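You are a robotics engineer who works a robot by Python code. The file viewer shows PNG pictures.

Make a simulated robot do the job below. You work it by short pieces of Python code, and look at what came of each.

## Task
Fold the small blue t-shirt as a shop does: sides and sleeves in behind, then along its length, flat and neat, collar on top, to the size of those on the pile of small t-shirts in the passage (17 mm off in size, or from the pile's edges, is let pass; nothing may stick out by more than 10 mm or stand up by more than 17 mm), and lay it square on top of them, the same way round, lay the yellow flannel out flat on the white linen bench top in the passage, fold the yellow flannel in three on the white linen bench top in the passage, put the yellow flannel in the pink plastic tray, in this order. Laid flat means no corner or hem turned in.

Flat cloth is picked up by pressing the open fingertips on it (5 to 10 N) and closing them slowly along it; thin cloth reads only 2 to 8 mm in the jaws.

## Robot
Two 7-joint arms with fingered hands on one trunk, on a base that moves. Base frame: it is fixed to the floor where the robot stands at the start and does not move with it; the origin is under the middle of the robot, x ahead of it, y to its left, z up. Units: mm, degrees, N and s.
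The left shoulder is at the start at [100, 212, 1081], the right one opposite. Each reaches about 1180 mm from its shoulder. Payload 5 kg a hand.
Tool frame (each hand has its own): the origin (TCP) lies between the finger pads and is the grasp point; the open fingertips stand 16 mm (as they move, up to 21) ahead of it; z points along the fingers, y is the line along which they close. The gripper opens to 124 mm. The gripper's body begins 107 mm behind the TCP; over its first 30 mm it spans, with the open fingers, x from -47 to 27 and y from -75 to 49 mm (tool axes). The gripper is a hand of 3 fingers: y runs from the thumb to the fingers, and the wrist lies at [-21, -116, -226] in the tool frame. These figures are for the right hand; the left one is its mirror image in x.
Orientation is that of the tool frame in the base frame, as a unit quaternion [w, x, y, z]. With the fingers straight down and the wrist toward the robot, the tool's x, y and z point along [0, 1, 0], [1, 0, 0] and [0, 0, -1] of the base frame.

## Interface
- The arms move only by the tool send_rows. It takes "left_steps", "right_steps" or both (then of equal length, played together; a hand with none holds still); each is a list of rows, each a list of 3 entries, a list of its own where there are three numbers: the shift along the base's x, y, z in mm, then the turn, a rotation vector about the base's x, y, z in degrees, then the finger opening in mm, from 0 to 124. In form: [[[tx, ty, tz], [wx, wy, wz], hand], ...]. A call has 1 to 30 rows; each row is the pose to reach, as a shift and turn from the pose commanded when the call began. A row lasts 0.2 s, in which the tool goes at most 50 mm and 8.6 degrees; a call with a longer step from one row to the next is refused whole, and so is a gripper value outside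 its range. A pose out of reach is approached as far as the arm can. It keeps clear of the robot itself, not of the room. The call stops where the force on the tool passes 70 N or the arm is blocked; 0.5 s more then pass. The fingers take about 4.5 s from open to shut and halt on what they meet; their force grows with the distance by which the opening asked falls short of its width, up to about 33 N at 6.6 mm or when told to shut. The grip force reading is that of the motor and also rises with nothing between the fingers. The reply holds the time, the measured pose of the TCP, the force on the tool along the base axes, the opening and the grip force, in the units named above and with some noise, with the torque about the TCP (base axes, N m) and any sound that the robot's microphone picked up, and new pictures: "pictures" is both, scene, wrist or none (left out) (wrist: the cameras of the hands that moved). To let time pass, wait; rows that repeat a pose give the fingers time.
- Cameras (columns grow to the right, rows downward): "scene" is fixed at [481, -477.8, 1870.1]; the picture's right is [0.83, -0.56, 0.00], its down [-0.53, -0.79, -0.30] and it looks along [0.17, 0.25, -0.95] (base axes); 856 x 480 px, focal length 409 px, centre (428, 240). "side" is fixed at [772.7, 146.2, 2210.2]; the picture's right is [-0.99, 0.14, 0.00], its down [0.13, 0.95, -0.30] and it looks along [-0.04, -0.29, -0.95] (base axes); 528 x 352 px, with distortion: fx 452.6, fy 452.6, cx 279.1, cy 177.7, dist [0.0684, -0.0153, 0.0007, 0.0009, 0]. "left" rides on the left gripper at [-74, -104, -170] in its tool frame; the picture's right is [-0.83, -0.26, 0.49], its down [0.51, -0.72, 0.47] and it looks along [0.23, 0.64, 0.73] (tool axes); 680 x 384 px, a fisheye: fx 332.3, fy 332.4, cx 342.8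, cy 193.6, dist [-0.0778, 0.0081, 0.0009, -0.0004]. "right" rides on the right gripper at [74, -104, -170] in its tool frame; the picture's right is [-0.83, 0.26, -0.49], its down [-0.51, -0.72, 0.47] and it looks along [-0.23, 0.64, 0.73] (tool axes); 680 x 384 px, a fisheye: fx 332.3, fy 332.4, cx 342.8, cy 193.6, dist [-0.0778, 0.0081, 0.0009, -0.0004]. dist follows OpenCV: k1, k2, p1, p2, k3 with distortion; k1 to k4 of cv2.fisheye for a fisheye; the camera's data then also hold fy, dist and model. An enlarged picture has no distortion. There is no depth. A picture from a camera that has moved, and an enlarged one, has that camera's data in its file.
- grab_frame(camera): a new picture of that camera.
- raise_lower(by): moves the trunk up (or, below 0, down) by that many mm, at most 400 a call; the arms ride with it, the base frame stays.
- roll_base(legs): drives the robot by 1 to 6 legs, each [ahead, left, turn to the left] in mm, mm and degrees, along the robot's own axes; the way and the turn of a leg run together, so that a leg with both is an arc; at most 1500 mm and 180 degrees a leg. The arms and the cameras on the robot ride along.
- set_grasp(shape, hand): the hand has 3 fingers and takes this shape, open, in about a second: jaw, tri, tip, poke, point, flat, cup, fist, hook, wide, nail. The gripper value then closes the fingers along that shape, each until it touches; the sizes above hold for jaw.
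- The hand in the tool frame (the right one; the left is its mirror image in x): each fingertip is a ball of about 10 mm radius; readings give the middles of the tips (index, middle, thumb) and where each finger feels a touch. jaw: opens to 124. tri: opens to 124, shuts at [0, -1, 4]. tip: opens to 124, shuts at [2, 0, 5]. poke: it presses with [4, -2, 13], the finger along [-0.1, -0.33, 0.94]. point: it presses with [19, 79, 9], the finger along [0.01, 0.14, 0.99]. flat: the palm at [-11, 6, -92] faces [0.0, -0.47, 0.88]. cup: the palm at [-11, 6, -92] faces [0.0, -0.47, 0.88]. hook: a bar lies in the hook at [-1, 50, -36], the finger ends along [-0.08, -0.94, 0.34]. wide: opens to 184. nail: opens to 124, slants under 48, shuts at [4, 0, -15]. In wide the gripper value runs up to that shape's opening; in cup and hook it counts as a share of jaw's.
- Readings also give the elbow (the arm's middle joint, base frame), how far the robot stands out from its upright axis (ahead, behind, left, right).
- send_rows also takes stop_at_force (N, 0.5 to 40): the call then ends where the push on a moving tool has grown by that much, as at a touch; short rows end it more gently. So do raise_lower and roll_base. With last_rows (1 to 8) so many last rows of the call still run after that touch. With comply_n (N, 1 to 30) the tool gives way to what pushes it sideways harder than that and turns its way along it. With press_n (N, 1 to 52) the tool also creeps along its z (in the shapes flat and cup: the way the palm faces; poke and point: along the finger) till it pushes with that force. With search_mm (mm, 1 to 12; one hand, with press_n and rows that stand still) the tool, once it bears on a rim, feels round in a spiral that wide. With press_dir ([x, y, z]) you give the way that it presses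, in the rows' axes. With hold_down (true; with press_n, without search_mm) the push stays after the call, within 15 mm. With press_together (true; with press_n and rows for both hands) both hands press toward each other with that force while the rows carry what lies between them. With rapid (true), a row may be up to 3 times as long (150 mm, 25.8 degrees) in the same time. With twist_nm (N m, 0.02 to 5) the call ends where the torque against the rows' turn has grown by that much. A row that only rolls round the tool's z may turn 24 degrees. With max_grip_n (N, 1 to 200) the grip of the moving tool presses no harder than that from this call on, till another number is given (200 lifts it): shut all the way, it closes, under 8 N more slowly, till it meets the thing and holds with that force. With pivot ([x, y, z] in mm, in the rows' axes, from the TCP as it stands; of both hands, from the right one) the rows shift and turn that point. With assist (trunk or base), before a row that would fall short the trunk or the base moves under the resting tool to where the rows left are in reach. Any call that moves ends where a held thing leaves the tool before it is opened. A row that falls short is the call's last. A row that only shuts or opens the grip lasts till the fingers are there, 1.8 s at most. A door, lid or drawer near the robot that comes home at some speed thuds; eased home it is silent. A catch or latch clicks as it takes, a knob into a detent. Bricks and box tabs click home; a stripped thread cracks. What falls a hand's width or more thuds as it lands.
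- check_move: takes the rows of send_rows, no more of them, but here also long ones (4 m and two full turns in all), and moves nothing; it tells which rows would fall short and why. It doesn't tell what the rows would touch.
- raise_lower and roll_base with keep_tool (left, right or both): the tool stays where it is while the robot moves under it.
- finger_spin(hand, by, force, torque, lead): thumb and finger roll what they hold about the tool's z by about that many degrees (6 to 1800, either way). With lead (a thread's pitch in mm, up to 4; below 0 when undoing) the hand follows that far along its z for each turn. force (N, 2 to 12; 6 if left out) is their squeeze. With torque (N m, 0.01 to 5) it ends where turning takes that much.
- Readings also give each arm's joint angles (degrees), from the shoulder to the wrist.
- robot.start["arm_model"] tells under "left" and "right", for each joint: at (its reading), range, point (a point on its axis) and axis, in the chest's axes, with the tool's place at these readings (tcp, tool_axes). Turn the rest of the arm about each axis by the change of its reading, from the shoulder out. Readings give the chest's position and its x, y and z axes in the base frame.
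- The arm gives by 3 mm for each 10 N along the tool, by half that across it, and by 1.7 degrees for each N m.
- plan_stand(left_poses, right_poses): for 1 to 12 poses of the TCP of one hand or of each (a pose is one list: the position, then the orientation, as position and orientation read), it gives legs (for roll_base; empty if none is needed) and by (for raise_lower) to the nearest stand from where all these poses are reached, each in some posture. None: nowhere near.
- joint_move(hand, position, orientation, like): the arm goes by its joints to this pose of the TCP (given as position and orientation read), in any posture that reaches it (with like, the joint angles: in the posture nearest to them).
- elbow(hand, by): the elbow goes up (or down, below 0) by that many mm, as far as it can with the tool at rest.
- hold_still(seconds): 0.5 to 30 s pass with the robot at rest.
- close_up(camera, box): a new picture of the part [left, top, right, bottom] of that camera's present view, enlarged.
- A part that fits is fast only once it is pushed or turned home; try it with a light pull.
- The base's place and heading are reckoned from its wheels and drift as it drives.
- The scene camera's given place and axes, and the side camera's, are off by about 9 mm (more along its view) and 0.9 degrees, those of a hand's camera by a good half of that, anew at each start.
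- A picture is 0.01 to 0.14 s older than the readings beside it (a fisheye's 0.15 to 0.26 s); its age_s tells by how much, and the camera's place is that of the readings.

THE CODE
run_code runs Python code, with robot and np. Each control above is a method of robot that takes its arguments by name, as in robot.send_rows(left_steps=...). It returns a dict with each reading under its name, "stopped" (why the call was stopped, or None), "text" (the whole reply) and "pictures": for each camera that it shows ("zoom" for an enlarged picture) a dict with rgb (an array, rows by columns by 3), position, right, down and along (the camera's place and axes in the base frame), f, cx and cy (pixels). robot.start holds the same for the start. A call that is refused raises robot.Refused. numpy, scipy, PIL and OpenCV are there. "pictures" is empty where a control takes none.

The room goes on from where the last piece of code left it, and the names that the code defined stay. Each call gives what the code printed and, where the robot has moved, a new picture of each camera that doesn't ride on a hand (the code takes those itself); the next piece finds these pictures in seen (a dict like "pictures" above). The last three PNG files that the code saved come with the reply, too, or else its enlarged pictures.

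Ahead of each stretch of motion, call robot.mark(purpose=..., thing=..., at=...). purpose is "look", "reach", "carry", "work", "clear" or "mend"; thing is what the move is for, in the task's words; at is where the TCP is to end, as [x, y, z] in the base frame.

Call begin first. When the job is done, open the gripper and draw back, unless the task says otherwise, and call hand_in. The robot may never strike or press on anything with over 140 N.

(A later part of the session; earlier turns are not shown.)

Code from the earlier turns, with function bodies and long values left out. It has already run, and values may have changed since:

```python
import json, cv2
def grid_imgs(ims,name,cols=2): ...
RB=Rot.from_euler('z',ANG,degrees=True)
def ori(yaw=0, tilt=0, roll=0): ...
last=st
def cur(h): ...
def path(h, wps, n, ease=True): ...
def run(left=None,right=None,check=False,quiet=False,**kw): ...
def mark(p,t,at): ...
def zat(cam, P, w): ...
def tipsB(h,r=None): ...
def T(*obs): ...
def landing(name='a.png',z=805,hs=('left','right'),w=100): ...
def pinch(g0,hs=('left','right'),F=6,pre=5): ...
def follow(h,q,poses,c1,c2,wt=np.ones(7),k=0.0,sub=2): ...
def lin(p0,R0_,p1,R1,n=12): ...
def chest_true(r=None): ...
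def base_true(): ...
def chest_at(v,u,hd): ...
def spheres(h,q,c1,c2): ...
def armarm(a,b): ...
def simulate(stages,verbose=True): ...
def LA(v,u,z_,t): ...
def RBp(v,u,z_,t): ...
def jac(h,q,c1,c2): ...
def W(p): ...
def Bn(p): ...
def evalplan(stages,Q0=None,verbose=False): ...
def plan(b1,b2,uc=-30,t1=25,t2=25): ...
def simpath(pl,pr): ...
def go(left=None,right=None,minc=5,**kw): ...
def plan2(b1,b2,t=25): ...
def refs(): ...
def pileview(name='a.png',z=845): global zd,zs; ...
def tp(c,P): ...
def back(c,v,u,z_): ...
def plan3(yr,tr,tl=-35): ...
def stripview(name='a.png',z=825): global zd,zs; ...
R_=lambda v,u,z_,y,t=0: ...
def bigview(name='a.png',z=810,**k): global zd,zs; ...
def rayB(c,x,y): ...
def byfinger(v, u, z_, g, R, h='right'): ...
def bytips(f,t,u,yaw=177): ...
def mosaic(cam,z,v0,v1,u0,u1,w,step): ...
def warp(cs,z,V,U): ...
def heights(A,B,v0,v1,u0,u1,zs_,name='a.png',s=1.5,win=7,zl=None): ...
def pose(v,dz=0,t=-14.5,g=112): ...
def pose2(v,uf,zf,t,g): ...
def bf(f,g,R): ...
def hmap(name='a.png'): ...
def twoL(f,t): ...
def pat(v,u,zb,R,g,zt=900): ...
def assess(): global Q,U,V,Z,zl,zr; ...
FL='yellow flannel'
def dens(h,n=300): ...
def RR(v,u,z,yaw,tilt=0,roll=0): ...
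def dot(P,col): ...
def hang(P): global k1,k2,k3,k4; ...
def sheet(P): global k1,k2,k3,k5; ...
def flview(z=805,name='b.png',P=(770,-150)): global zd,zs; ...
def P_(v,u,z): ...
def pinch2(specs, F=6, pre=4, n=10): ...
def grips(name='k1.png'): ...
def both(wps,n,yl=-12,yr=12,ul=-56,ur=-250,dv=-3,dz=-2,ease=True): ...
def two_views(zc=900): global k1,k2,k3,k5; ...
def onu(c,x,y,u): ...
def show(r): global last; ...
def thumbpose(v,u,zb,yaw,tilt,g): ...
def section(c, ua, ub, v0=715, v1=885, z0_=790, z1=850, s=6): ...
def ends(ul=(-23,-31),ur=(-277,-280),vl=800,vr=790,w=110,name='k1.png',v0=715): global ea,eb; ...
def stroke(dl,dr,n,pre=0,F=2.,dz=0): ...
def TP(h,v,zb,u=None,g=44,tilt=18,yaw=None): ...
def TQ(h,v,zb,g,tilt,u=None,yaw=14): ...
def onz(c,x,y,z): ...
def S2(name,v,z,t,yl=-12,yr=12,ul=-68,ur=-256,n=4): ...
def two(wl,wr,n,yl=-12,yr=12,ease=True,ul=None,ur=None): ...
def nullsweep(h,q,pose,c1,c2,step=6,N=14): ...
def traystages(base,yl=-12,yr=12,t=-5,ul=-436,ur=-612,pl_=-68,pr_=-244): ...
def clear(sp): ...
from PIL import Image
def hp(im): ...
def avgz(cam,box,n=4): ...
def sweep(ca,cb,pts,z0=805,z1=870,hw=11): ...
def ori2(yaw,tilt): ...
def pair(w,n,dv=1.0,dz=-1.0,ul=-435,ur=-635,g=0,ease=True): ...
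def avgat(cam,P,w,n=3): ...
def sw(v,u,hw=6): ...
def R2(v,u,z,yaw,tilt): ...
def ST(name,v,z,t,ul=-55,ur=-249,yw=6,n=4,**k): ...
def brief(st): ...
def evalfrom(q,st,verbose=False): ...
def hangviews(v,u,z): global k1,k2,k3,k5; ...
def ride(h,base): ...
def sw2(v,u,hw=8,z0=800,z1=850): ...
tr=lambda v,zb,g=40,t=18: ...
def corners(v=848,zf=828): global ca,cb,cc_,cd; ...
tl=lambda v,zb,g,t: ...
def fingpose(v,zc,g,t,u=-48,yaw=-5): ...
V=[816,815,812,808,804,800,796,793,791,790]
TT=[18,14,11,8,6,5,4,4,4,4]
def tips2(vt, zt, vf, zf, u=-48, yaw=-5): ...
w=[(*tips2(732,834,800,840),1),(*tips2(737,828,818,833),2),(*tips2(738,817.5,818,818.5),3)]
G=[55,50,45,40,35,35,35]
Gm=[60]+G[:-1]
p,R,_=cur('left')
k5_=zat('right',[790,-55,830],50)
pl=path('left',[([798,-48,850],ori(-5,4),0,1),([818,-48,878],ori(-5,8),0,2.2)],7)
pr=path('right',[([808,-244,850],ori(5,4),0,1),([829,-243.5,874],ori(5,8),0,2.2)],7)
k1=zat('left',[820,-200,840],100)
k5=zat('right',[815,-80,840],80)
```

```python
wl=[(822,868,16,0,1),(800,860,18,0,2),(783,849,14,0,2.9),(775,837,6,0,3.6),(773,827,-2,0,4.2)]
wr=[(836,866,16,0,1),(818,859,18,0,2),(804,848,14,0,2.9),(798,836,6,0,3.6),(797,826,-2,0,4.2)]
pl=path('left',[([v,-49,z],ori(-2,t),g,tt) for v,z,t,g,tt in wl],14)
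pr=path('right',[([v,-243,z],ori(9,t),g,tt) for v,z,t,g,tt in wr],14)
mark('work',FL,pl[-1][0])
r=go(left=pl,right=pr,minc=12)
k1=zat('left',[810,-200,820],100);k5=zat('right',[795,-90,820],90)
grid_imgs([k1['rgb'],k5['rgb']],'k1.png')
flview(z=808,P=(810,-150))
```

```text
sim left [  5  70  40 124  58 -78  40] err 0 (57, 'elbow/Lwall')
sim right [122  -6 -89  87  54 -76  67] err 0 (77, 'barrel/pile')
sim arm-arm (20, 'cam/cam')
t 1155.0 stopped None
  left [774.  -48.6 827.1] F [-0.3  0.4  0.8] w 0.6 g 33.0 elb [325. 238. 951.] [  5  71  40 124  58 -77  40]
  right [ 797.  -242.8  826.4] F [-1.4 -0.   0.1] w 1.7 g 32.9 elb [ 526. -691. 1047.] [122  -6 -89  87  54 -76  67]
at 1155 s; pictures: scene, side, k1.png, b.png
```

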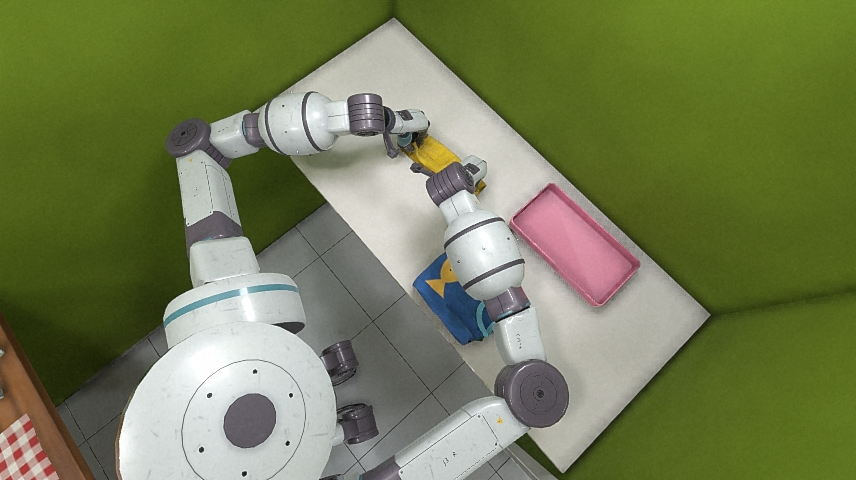

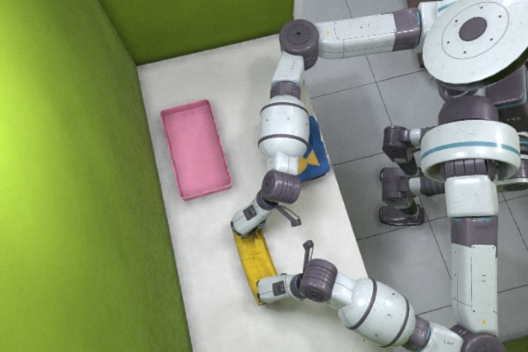

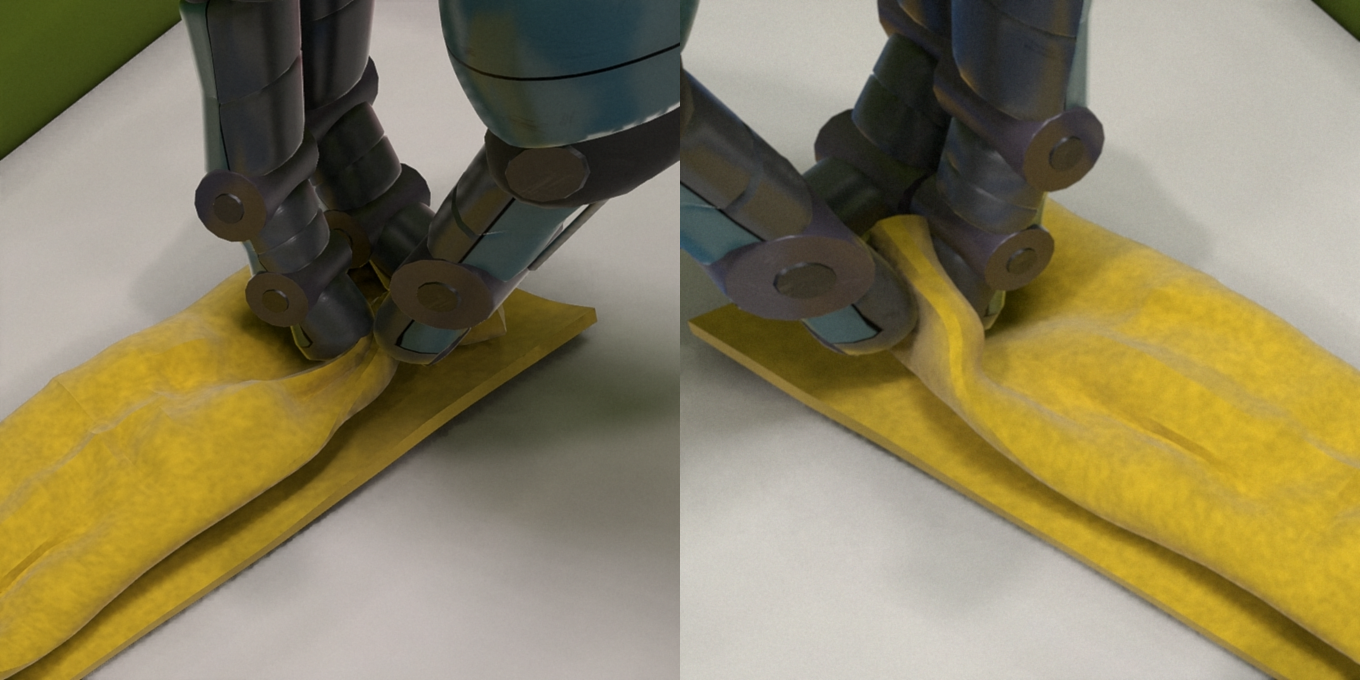

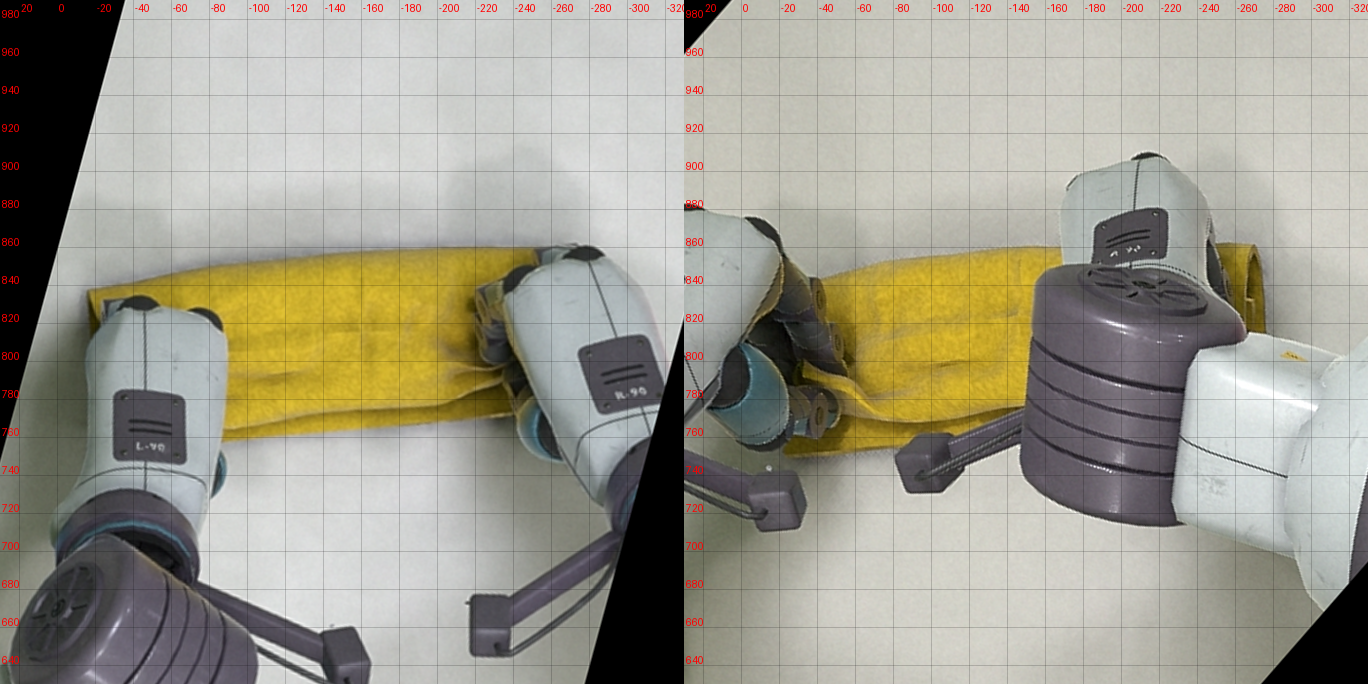

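```python
a={}
G=[6,11,16,21,26,31,36,40,40]
for h in('left','right'):
    p,R,g=cur(h); y=RB.inv().apply(R.apply([0,1,0]));y[2]=0
    a[h]=[(p-y*(0.25*(gl+gg)-1),R,float(gg)) for gg,gl in zip(G,[2]+G[:-1])]
mark('clear',FL,[830,40,875])
r=run(**a,quiet=True)
pl0,Rl,_=cur('left');pr0,Rr,_=cur('right')
pl=path('left',[(pl0+[0,0,30],Rl,42,1),([800,-15,880],ori(-35,4),46,2.4),([840,45,870],ori(-68,10),50,3.8)],15)
pr=path('right',[(pr0+[0,0,30],Rr,42,1),([815,-246,872],ori(10,-2),48,2.4),([845,-246,868],ori(12,-4),54,3.8)],15)
r=go(left=pl,right=pr,minc=12)
k1=avgat('left',[795,-22,812],55);k2=avgat('left',[810,-150,812],110)
grid_imgs([k1['rgb'],k2['rgb']],'k1.png')
flview(z=810,P=(810,-150))
c2=avgat('scene',[818,-274,812],24);Image.fromarray(c2['rgb']).save('k3.png')
```

```text
sim left [ 17  76  34  86 116 -77 -59] err 0 (41, 'barrel/Lwall')
sim right [124  -9 -85  77  60 -75  55] err 0 (87, 'knuck/bench')
sim arm-arm (23, 'cam/cam')
t 1161.6 stopped None
  left [840.1  45.3 869.1] F [ 0.   0.  -0.6] w 49.2 g 0.0 elb [370. 231. 981.] [ 18  76  33  86 115 -78 -58]
  right [ 845.2 -245.9  868.2] F [-1.1 -0.7 -1.3] w 53.0 g 0.0 elb [ 530. -671. 1069.] [124  -9 -85  77  60 -74  55]
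at 1162 s; pictures: scene, side, k1.png, b.png, k3.png
```

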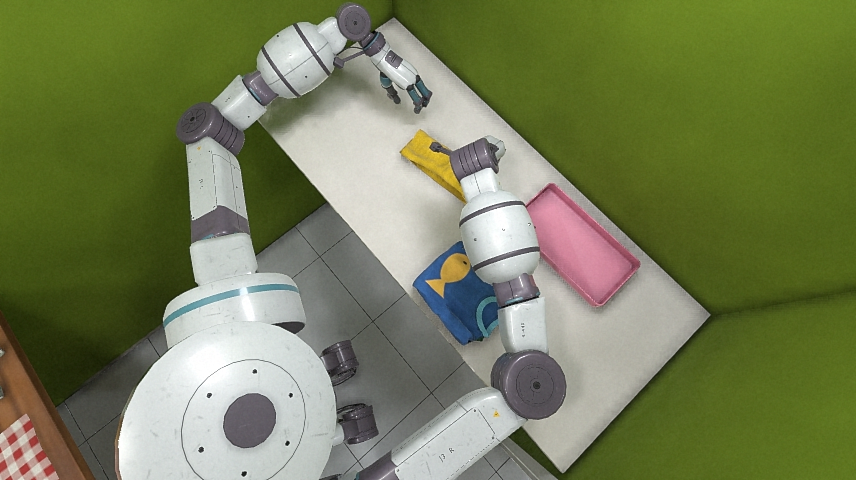

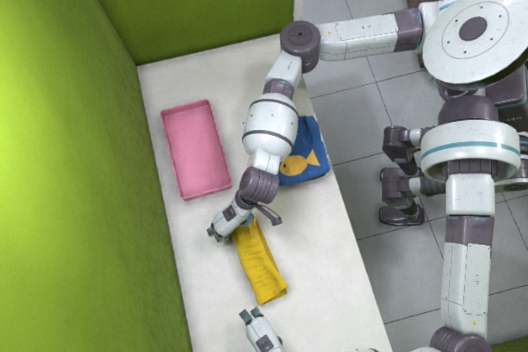

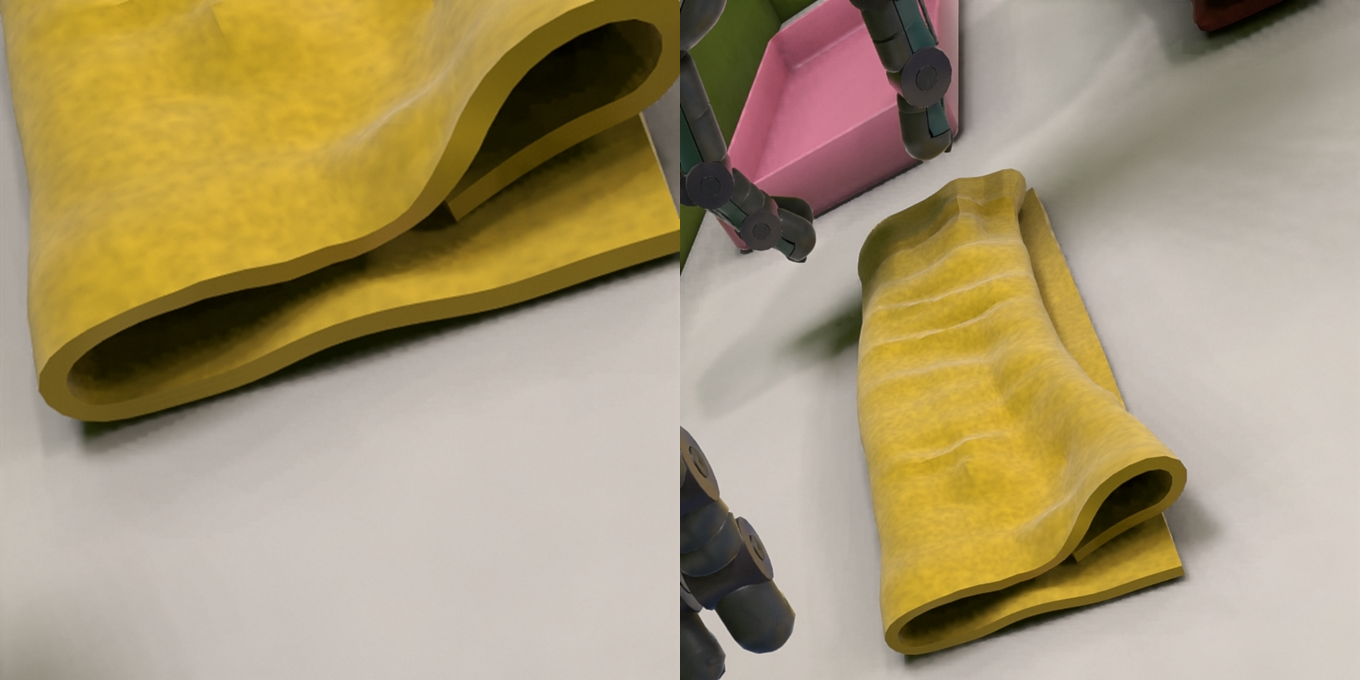

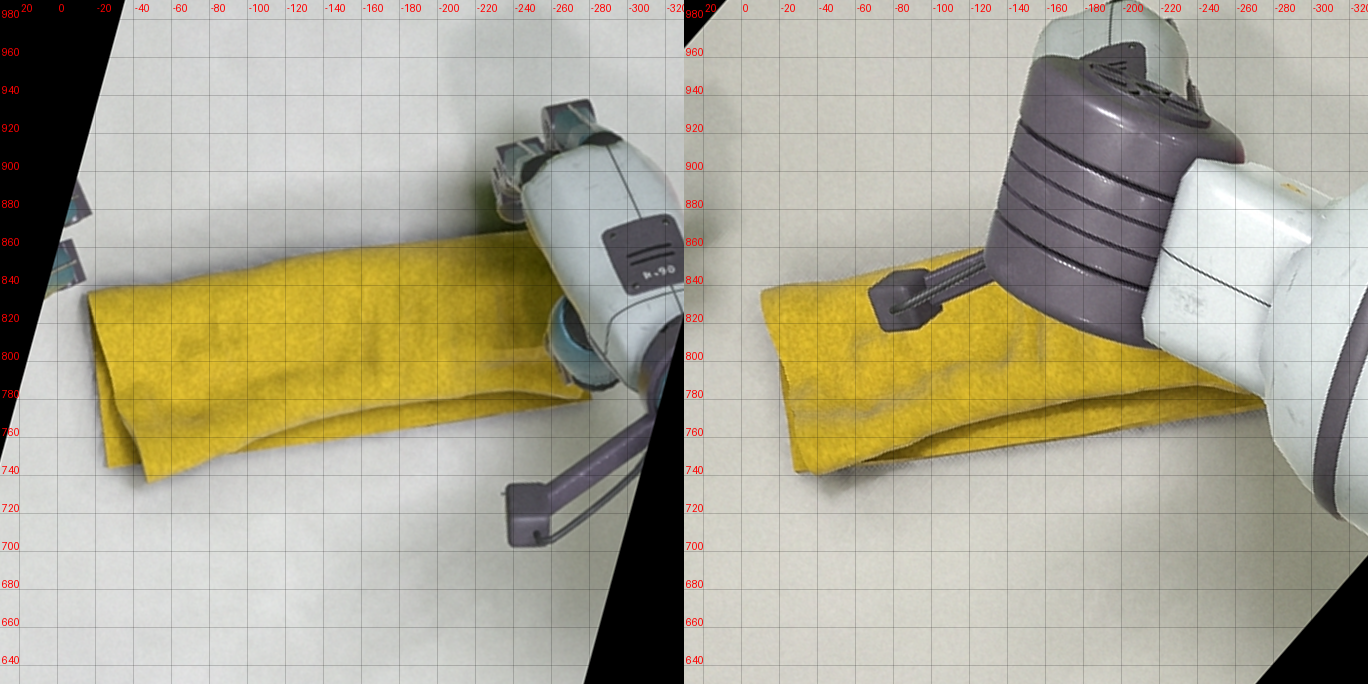

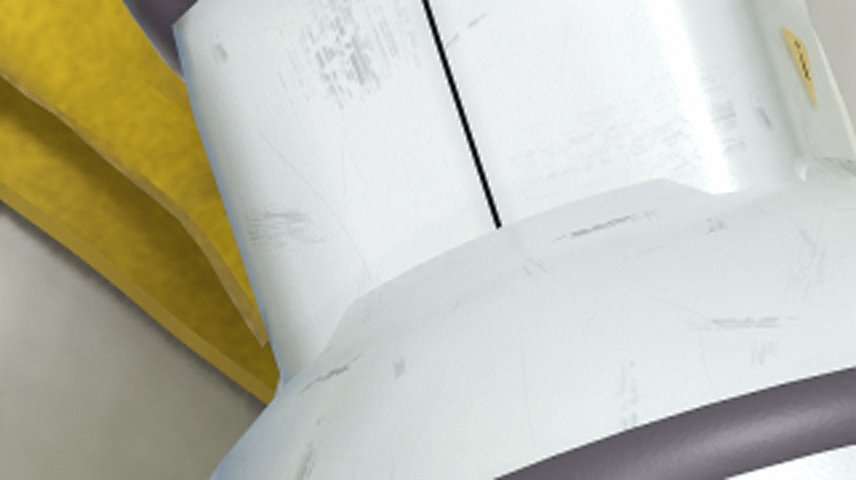

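```python
t2=lambda vt,zt,vf,zf:tips2(vt,zt,vf,zf,u=-56,yaw=2)
pl=path('left',[([800,-15,882],ori(-34,2),51,1.5),(*t2(724,862,796,856),2.9),(*t2(724,827,796,820),3.8)],16)
pr=path('right',[([850,-268,872],ori(14,-4),54,1)],16)
mark('mend',FL,[787,-56,828])
r=go(left=pl,right=pr,minc=12)
print(tipsB('left').round(),last['left_grip_width'])
k1=avgat('left',[780,-60,820],110);k5=avgat('right',[770,-60,820],70)
grid_imgs([k1['rgb'],k5['rgb']],'k1.png')
```

```text
sim left [  1  74  41 125  59 -80  46] err 0 (46, 'barrel/Lwall')
sim right [124  -6 -85  78  62 -73  52] err 0 (121, 'barrel/pile')
sim arm-arm (58, 'cam/cam')
t 1165.8 stopped None
  left [759.8 -56.4 828.7] F [-0.8  0.4 -0.5] w 51.5 g 0.0 elb [332. 242. 972.] [  2  73  41 125  59 -80  46]
  right [ 849.5 -268.2  871.1] F [-1.1 -0.5 -1.6] w 53.0 g 0.1 elb [ 527. -690. 1066.] [124  -6 -84  78  61 -74  52]
[[795. -64. 821.]
 [794. -39. 821.]
 [723. -58. 830.]] 51.5
at 1166 s; pictures: scene, side, k1.png
```

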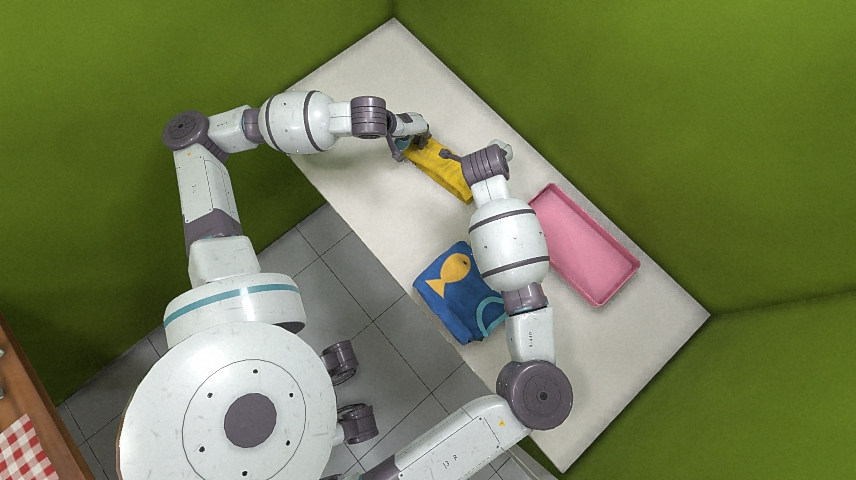

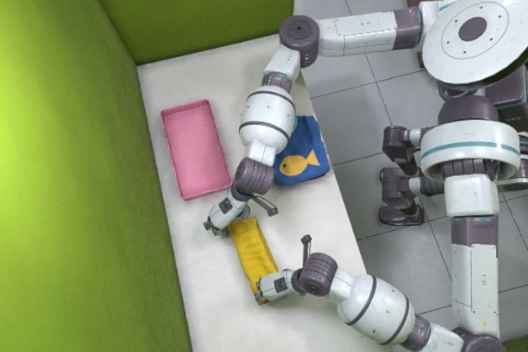

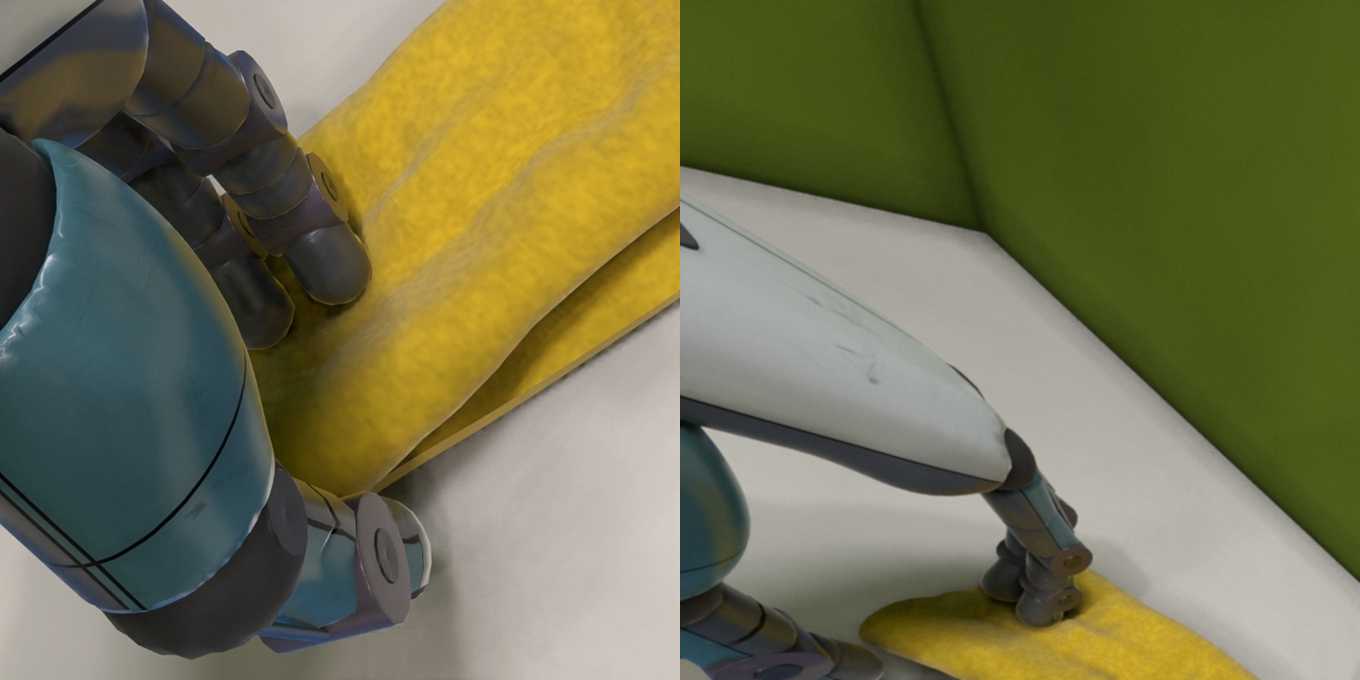

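```python
pl=[(*t2(724,822,796,817.5)[:2],51.5)]*2
G=[46,41,36,31,26,21,16];Gm=[51]+G[:-1]
for g,gm in zip(G,Gm):
    d=20+0.5*(g+gm);pl.append((*t2(796-d,817.5+d*0.05,796,817.5)[:2],float(g)))
p,R,_=pl[-1]
pl+=[(p+[dv,0,dz],R,g) for dv,dz,g in((1,3,14.),(2,7,9.),(3,8,4.),(4,8,0.),(4,8,0.),(4,8,0.))]
mark('mend',FL,pl[-1][0])
r=go(left=pl,minc=12)
print(tipsB('left').round())
k1=avgat('left',[785,-60,825],110);k5=avgat('right',[785,-60,825],45)
grid_imgs([k1['rgb'],k5['rgb']],'k1.png')
flview(z=810,P=(810,-150))
```

```text
sim left [  3  75  40 123  58 -77  47] err 0 (53, 'elbow/Lwall')
sim arm-arm (61, 'cam/cam')
t 1169.3 stopped None
  left [781.3 -55.8 831.4] F [-0.4  0.8 -0.2] w 5.3 g 32.9 elb [341. 241. 981.] [  3  75  40 124  58 -77  47]
  right [ 849.5 -268.2  871.1] F [-1.1 -0.4 -1.6] w 53.0 g 0.1 elb [ 527. -690. 1066.] [124  -6 -84  78  61 -74  52]
[[796. -67. 826.]
 [789. -41. 828.]
 [776. -60. 830.]]
at 1169 s; pictures: scene, side, k1.png, b.png
```

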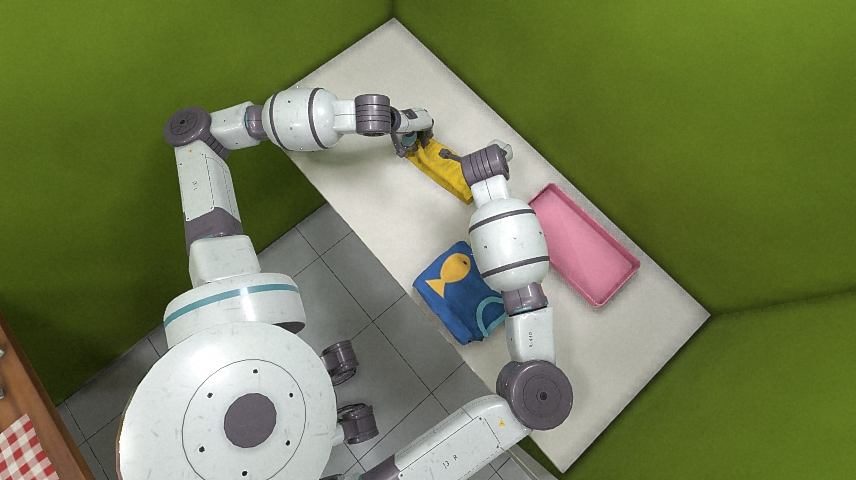

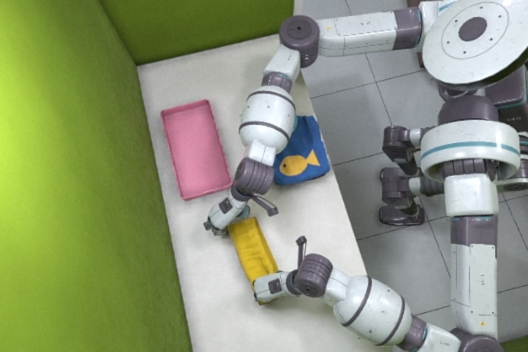

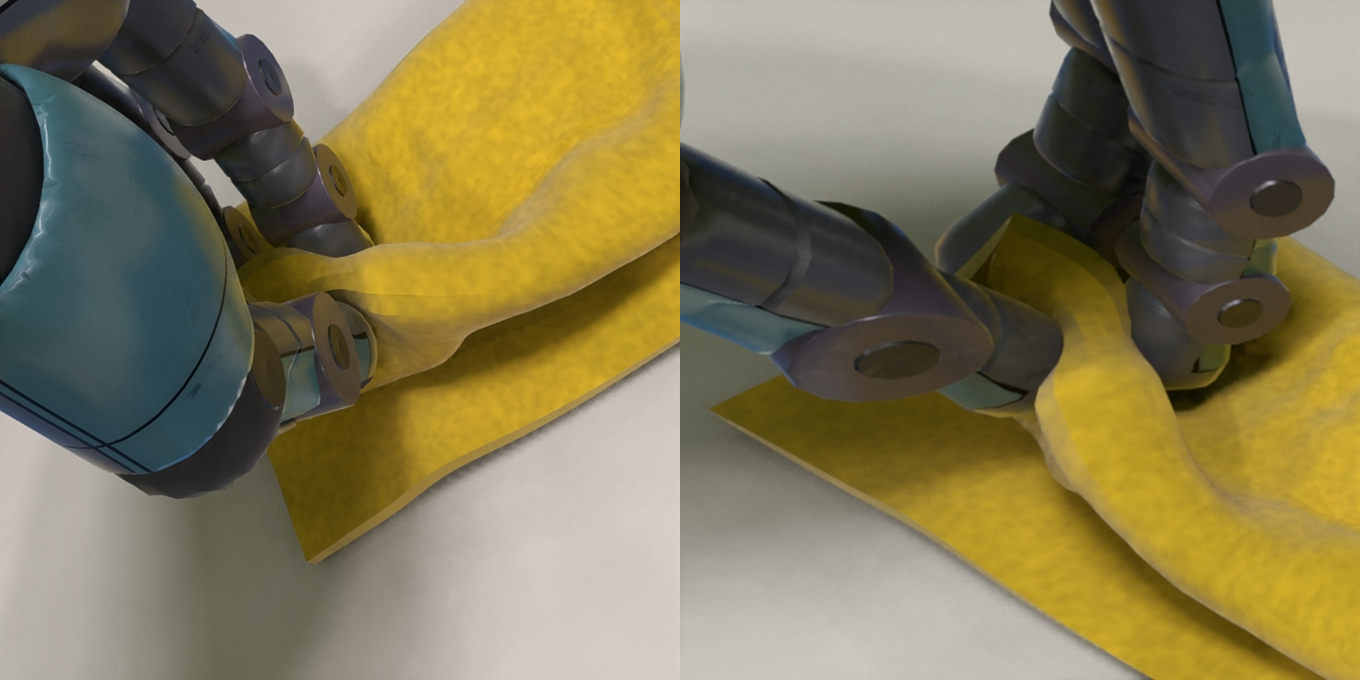

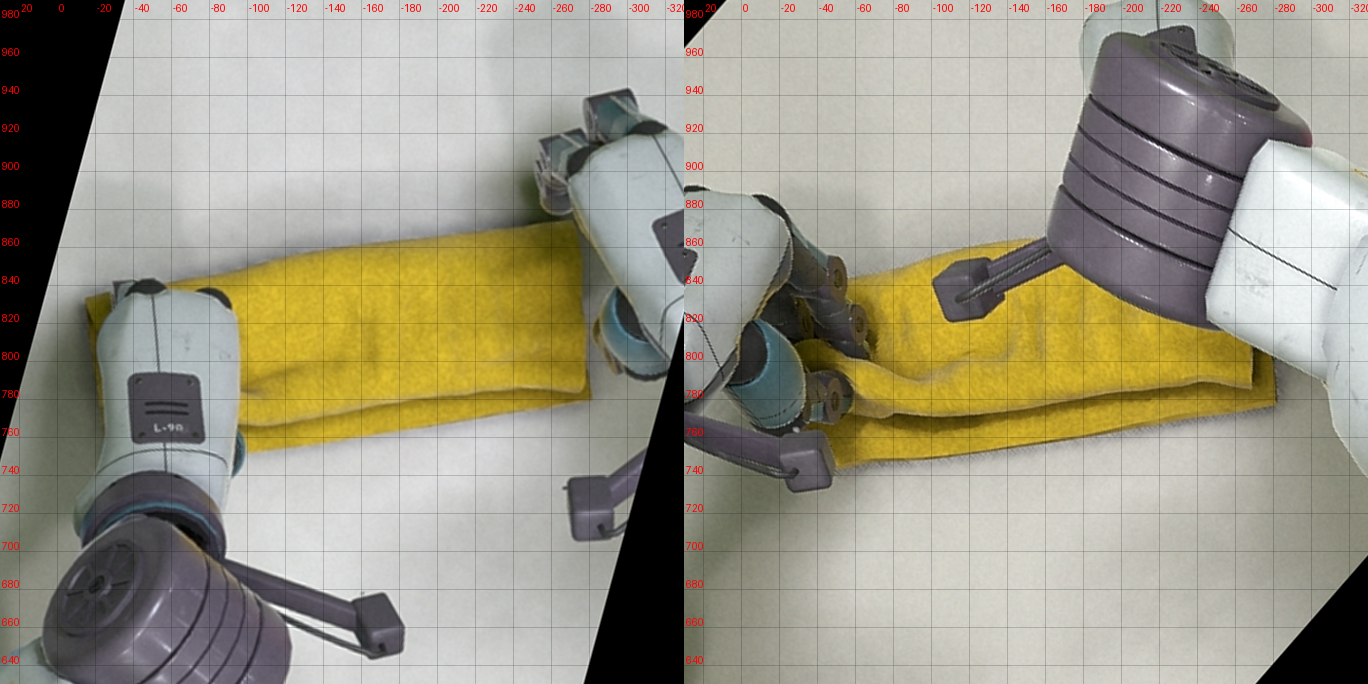

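```python
pl=path('left',[([792,-51,852],ori(3,4),0,1),([816,-44,872],ori(4,8),0,2.2)],7)
mark('mend',FL,pl[-1][0])
r=go(left=pl,minc=12)
k1=avgat('left',[810,-55,835],100);k5=avgat('right',[810,-55,835],50)
c=avgat('scene',[810,-45,835],28);d=avgat('side',[810,-30,835],24)
grid_imgs([k1['rgb'],k5['rgb']],'k1.png')
grid_imgs([c['rgb'],cv2.resize(d['rgb'],(720,480),interpolation=cv2.INTER_CUBIC)],'k3.png')
flview(z=810,P=(810,-150))
```

```text
sim left [  4  73  42 124  50 -74  49] err 0 (54, 'elbow/Lwall')
sim arm-arm (58, 'cam/cam')
t 1171.1 stopped None
  left [816.1 -43.9 871.5] F [-0.  -0.2 -0.8] w 0.2 g 32.8 elb [336. 240. 968.] [  5  73  41 124  50 -74  48]
  right [ 849.5 -268.2  871.1] F [-1.1 -0.6 -1.7] w 53.0 g 0.1 elb [ 527. -690. 1066.] [124  -6 -84  78  61 -74  52]
at 1171 s; pictures: scene, side, k1.png, k3.png, b.png
```

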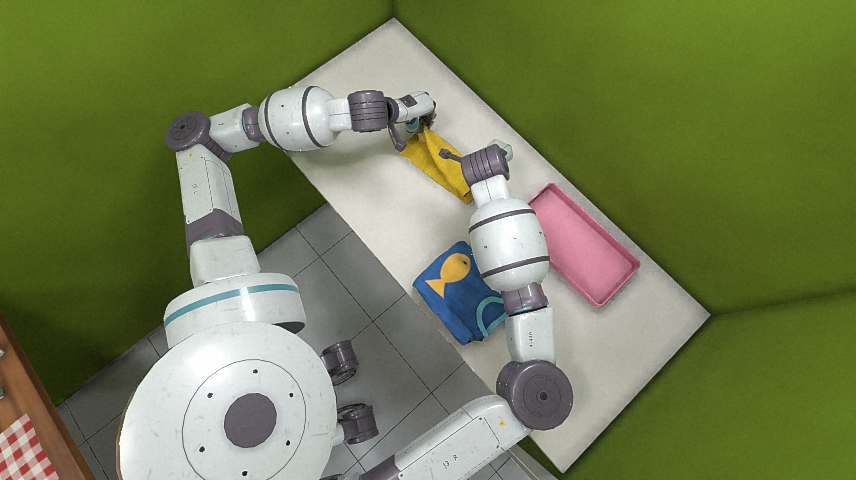

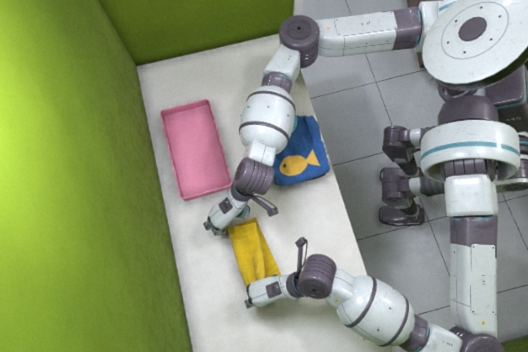

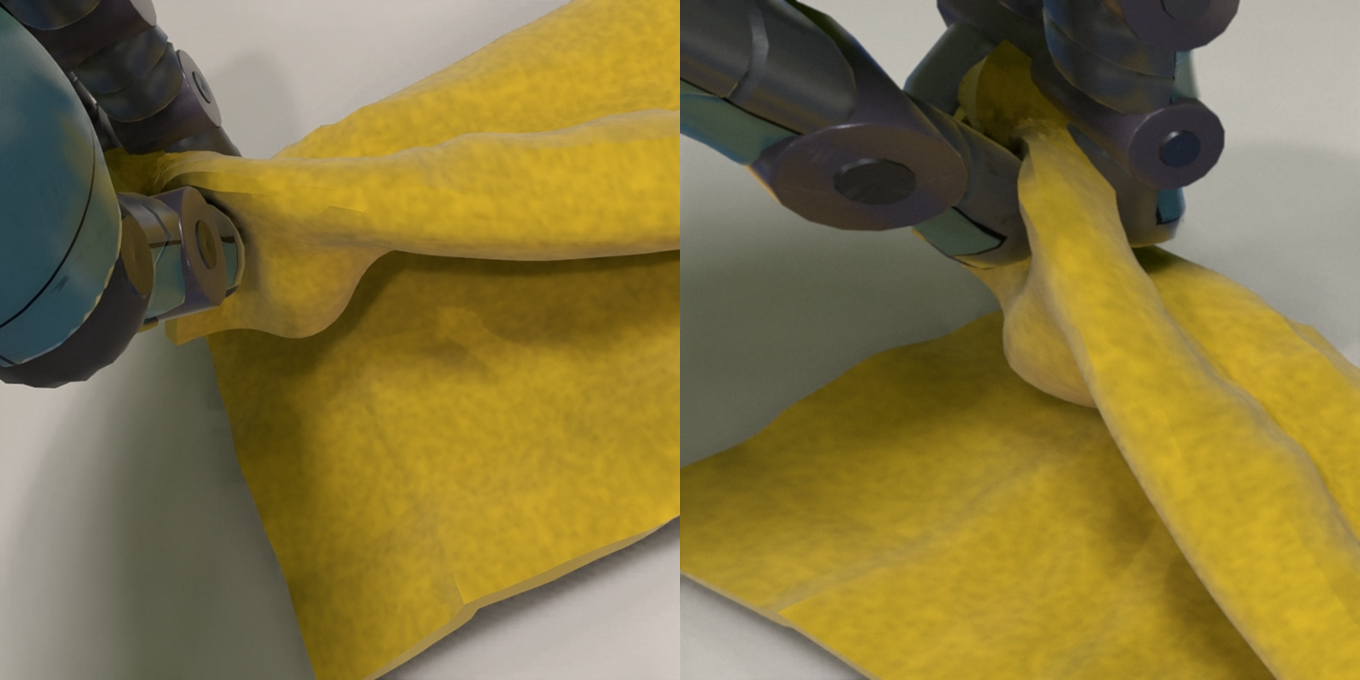

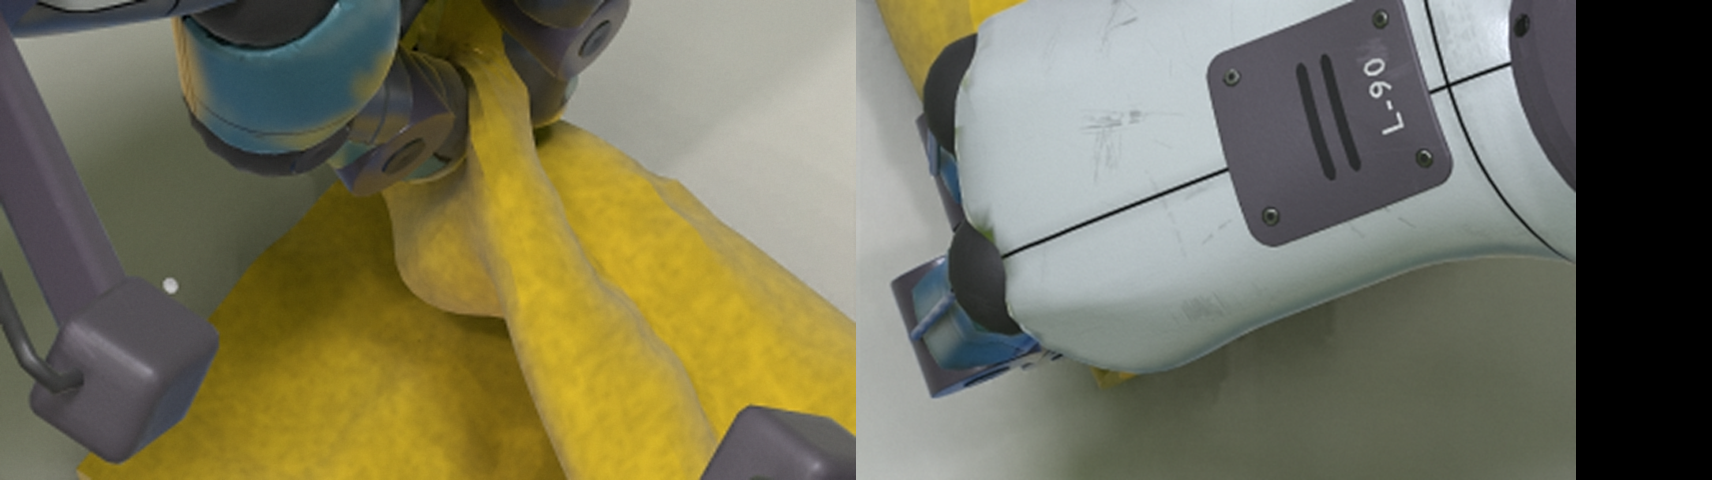

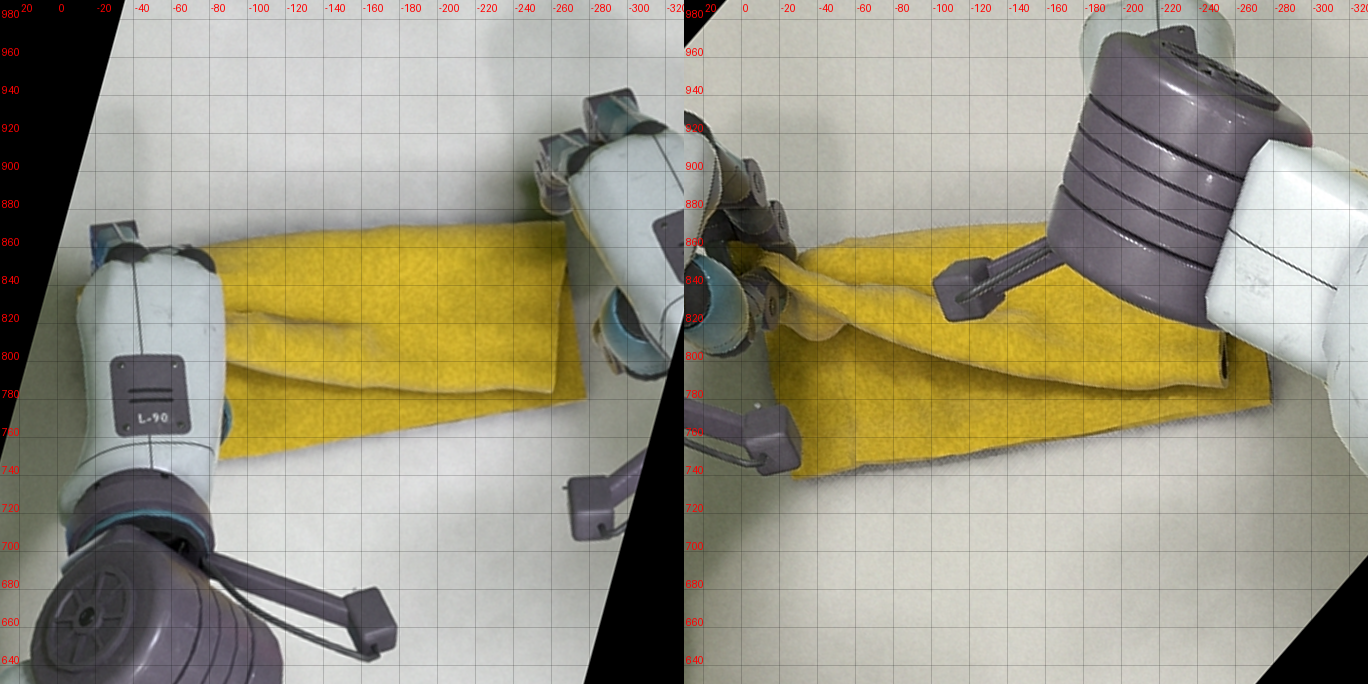

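```python
pl=path('left',[([830,-45,866],ori(4,14),0,0.8),([830,-47,857],ori(4,16),0,1.3),([803,-51,854],ori(5,16),0,2.3),([779,-54,848],ori(5,14),0,3.2),([766,-55,838],ori(5,10),0,3.9)],14)
mark('work',FL,pl[-1][0])
r=go(left=pl,minc=12)
k1=avgat('left',[785,-60,825],100);k5=avgat('right',[785,-60,825],55)
grid_imgs([k1['rgb'],k5['rgb']],'k1.png')
flview(z=810,P=(810,-150))
```

```text
sim left [  1  66  42 132  42 -76  51] err 0 (56, 'elbow/Lwall')
sim arm-arm (58, 'cam/cam')
t 1174.2 stopped None
  left [765.8 -55.  838. ] F [-0.1 -0.2 -0.7] w 0.2 g 32.8 elb [290. 236. 923.] [  1  66  42 132  42 -75  50]
  right [ 849.6 -268.2  871. ] F [-1.1 -0.5 -1.6] w 53.0 g 0.0 elb [ 527. -690. 1066.] [124  -6 -84  78  61 -74  52]
at 1174 s; pictures: scene, side, k1.png, b.png
```

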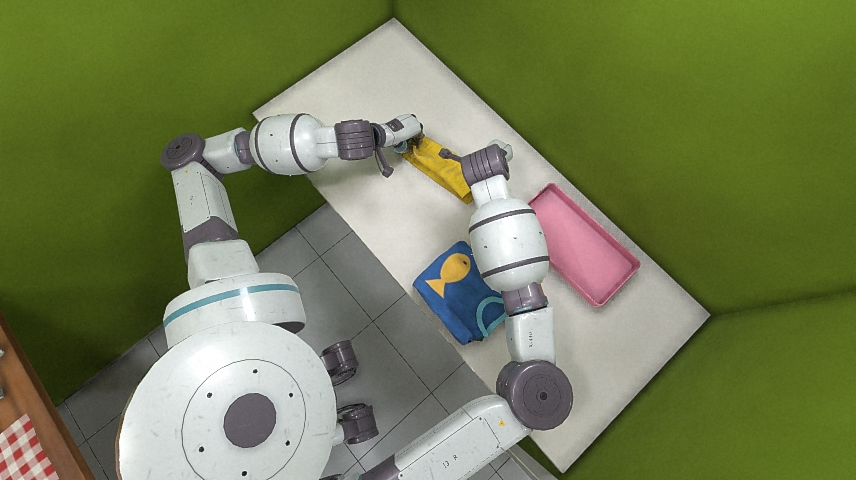

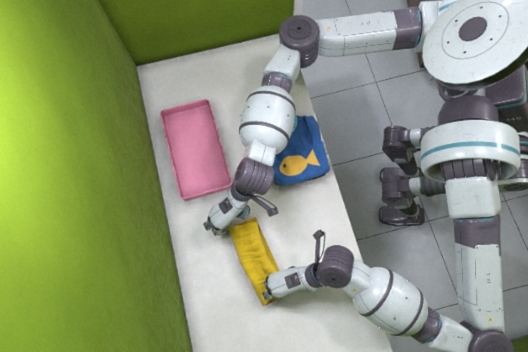

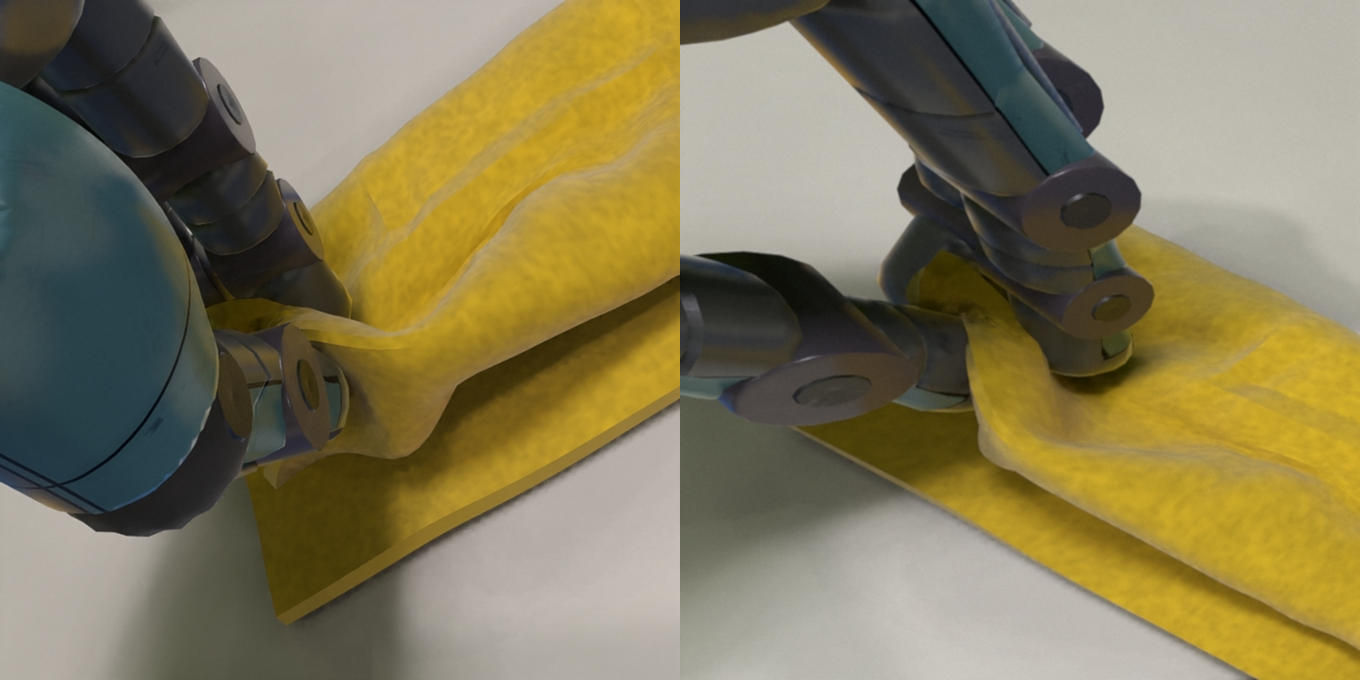

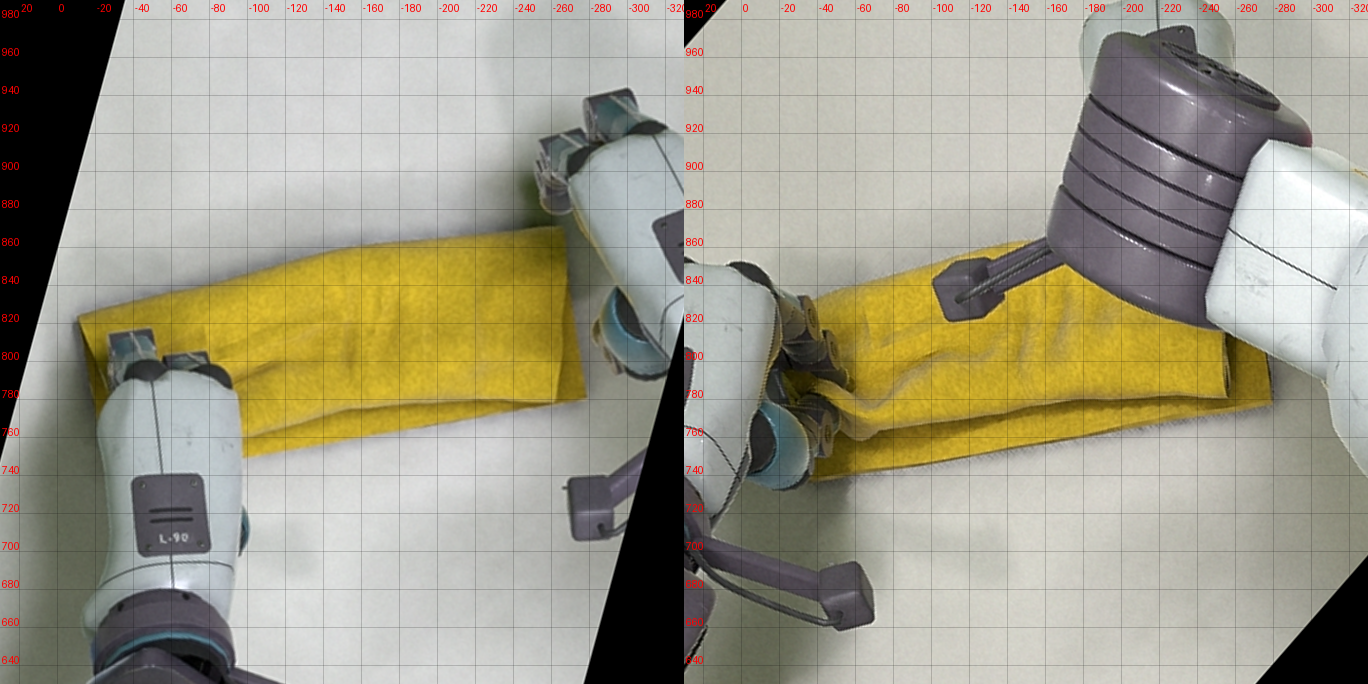

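```python
p,R,_=cur('left')
a=[(p+[-dv,0,0],R,float(g)) for dv,g in((0,6),(2,11),(4,16),(6,21),(8,26),(9,31),(9,31))]
mark('clear',FL,[825,-48,875])
r=run(left=a,quiet=True)
p,R,_=cur('left')
pl=path('left',[(p+[0,0,30],R,36,1),([790,-48,880],ori(4,2),44,2),([822,-42,872],ori(3,-4),52,3)],9)
pr=path('right',[([853,-255,868],ori(16,-4),54,1)],9)
r=go(left=pl,right=pr,minc=12)
k1=avgat('left',[790,-70,815],110);k5=avgat('right',[785,-60,815],60)
grid_imgs([k1['rgb'],k5['rgb']],'k1.png')
flview(z=812,P=(810,-150))
```

```text
sim left [  5  81  40 116  64 -77  46] err 0 (54, 'elbow/Lwall')
sim right [124  -8 -85  76  62 -73  49] err 0 (118, 'barrel/pile')
sim arm-arm (41, 'cam/cam')
t 1178.7 stopped None
  left [822.  -42.2 872.6] F [-0.3  0.4 -0.1] w 51.9 g 0.0 elb [ 374.  238. 1027.] [  5  81  40 116  64 -77  45]
  right [ 853.3 -255.4  868.5] F [-1.1 -0.3 -2.5] w 53.0 g 0.1 elb [ 529. -678. 1064.] [124  -8 -84  76  62 -73  49]
at 1179 s; pictures: scene, side, k1.png, b.png
```

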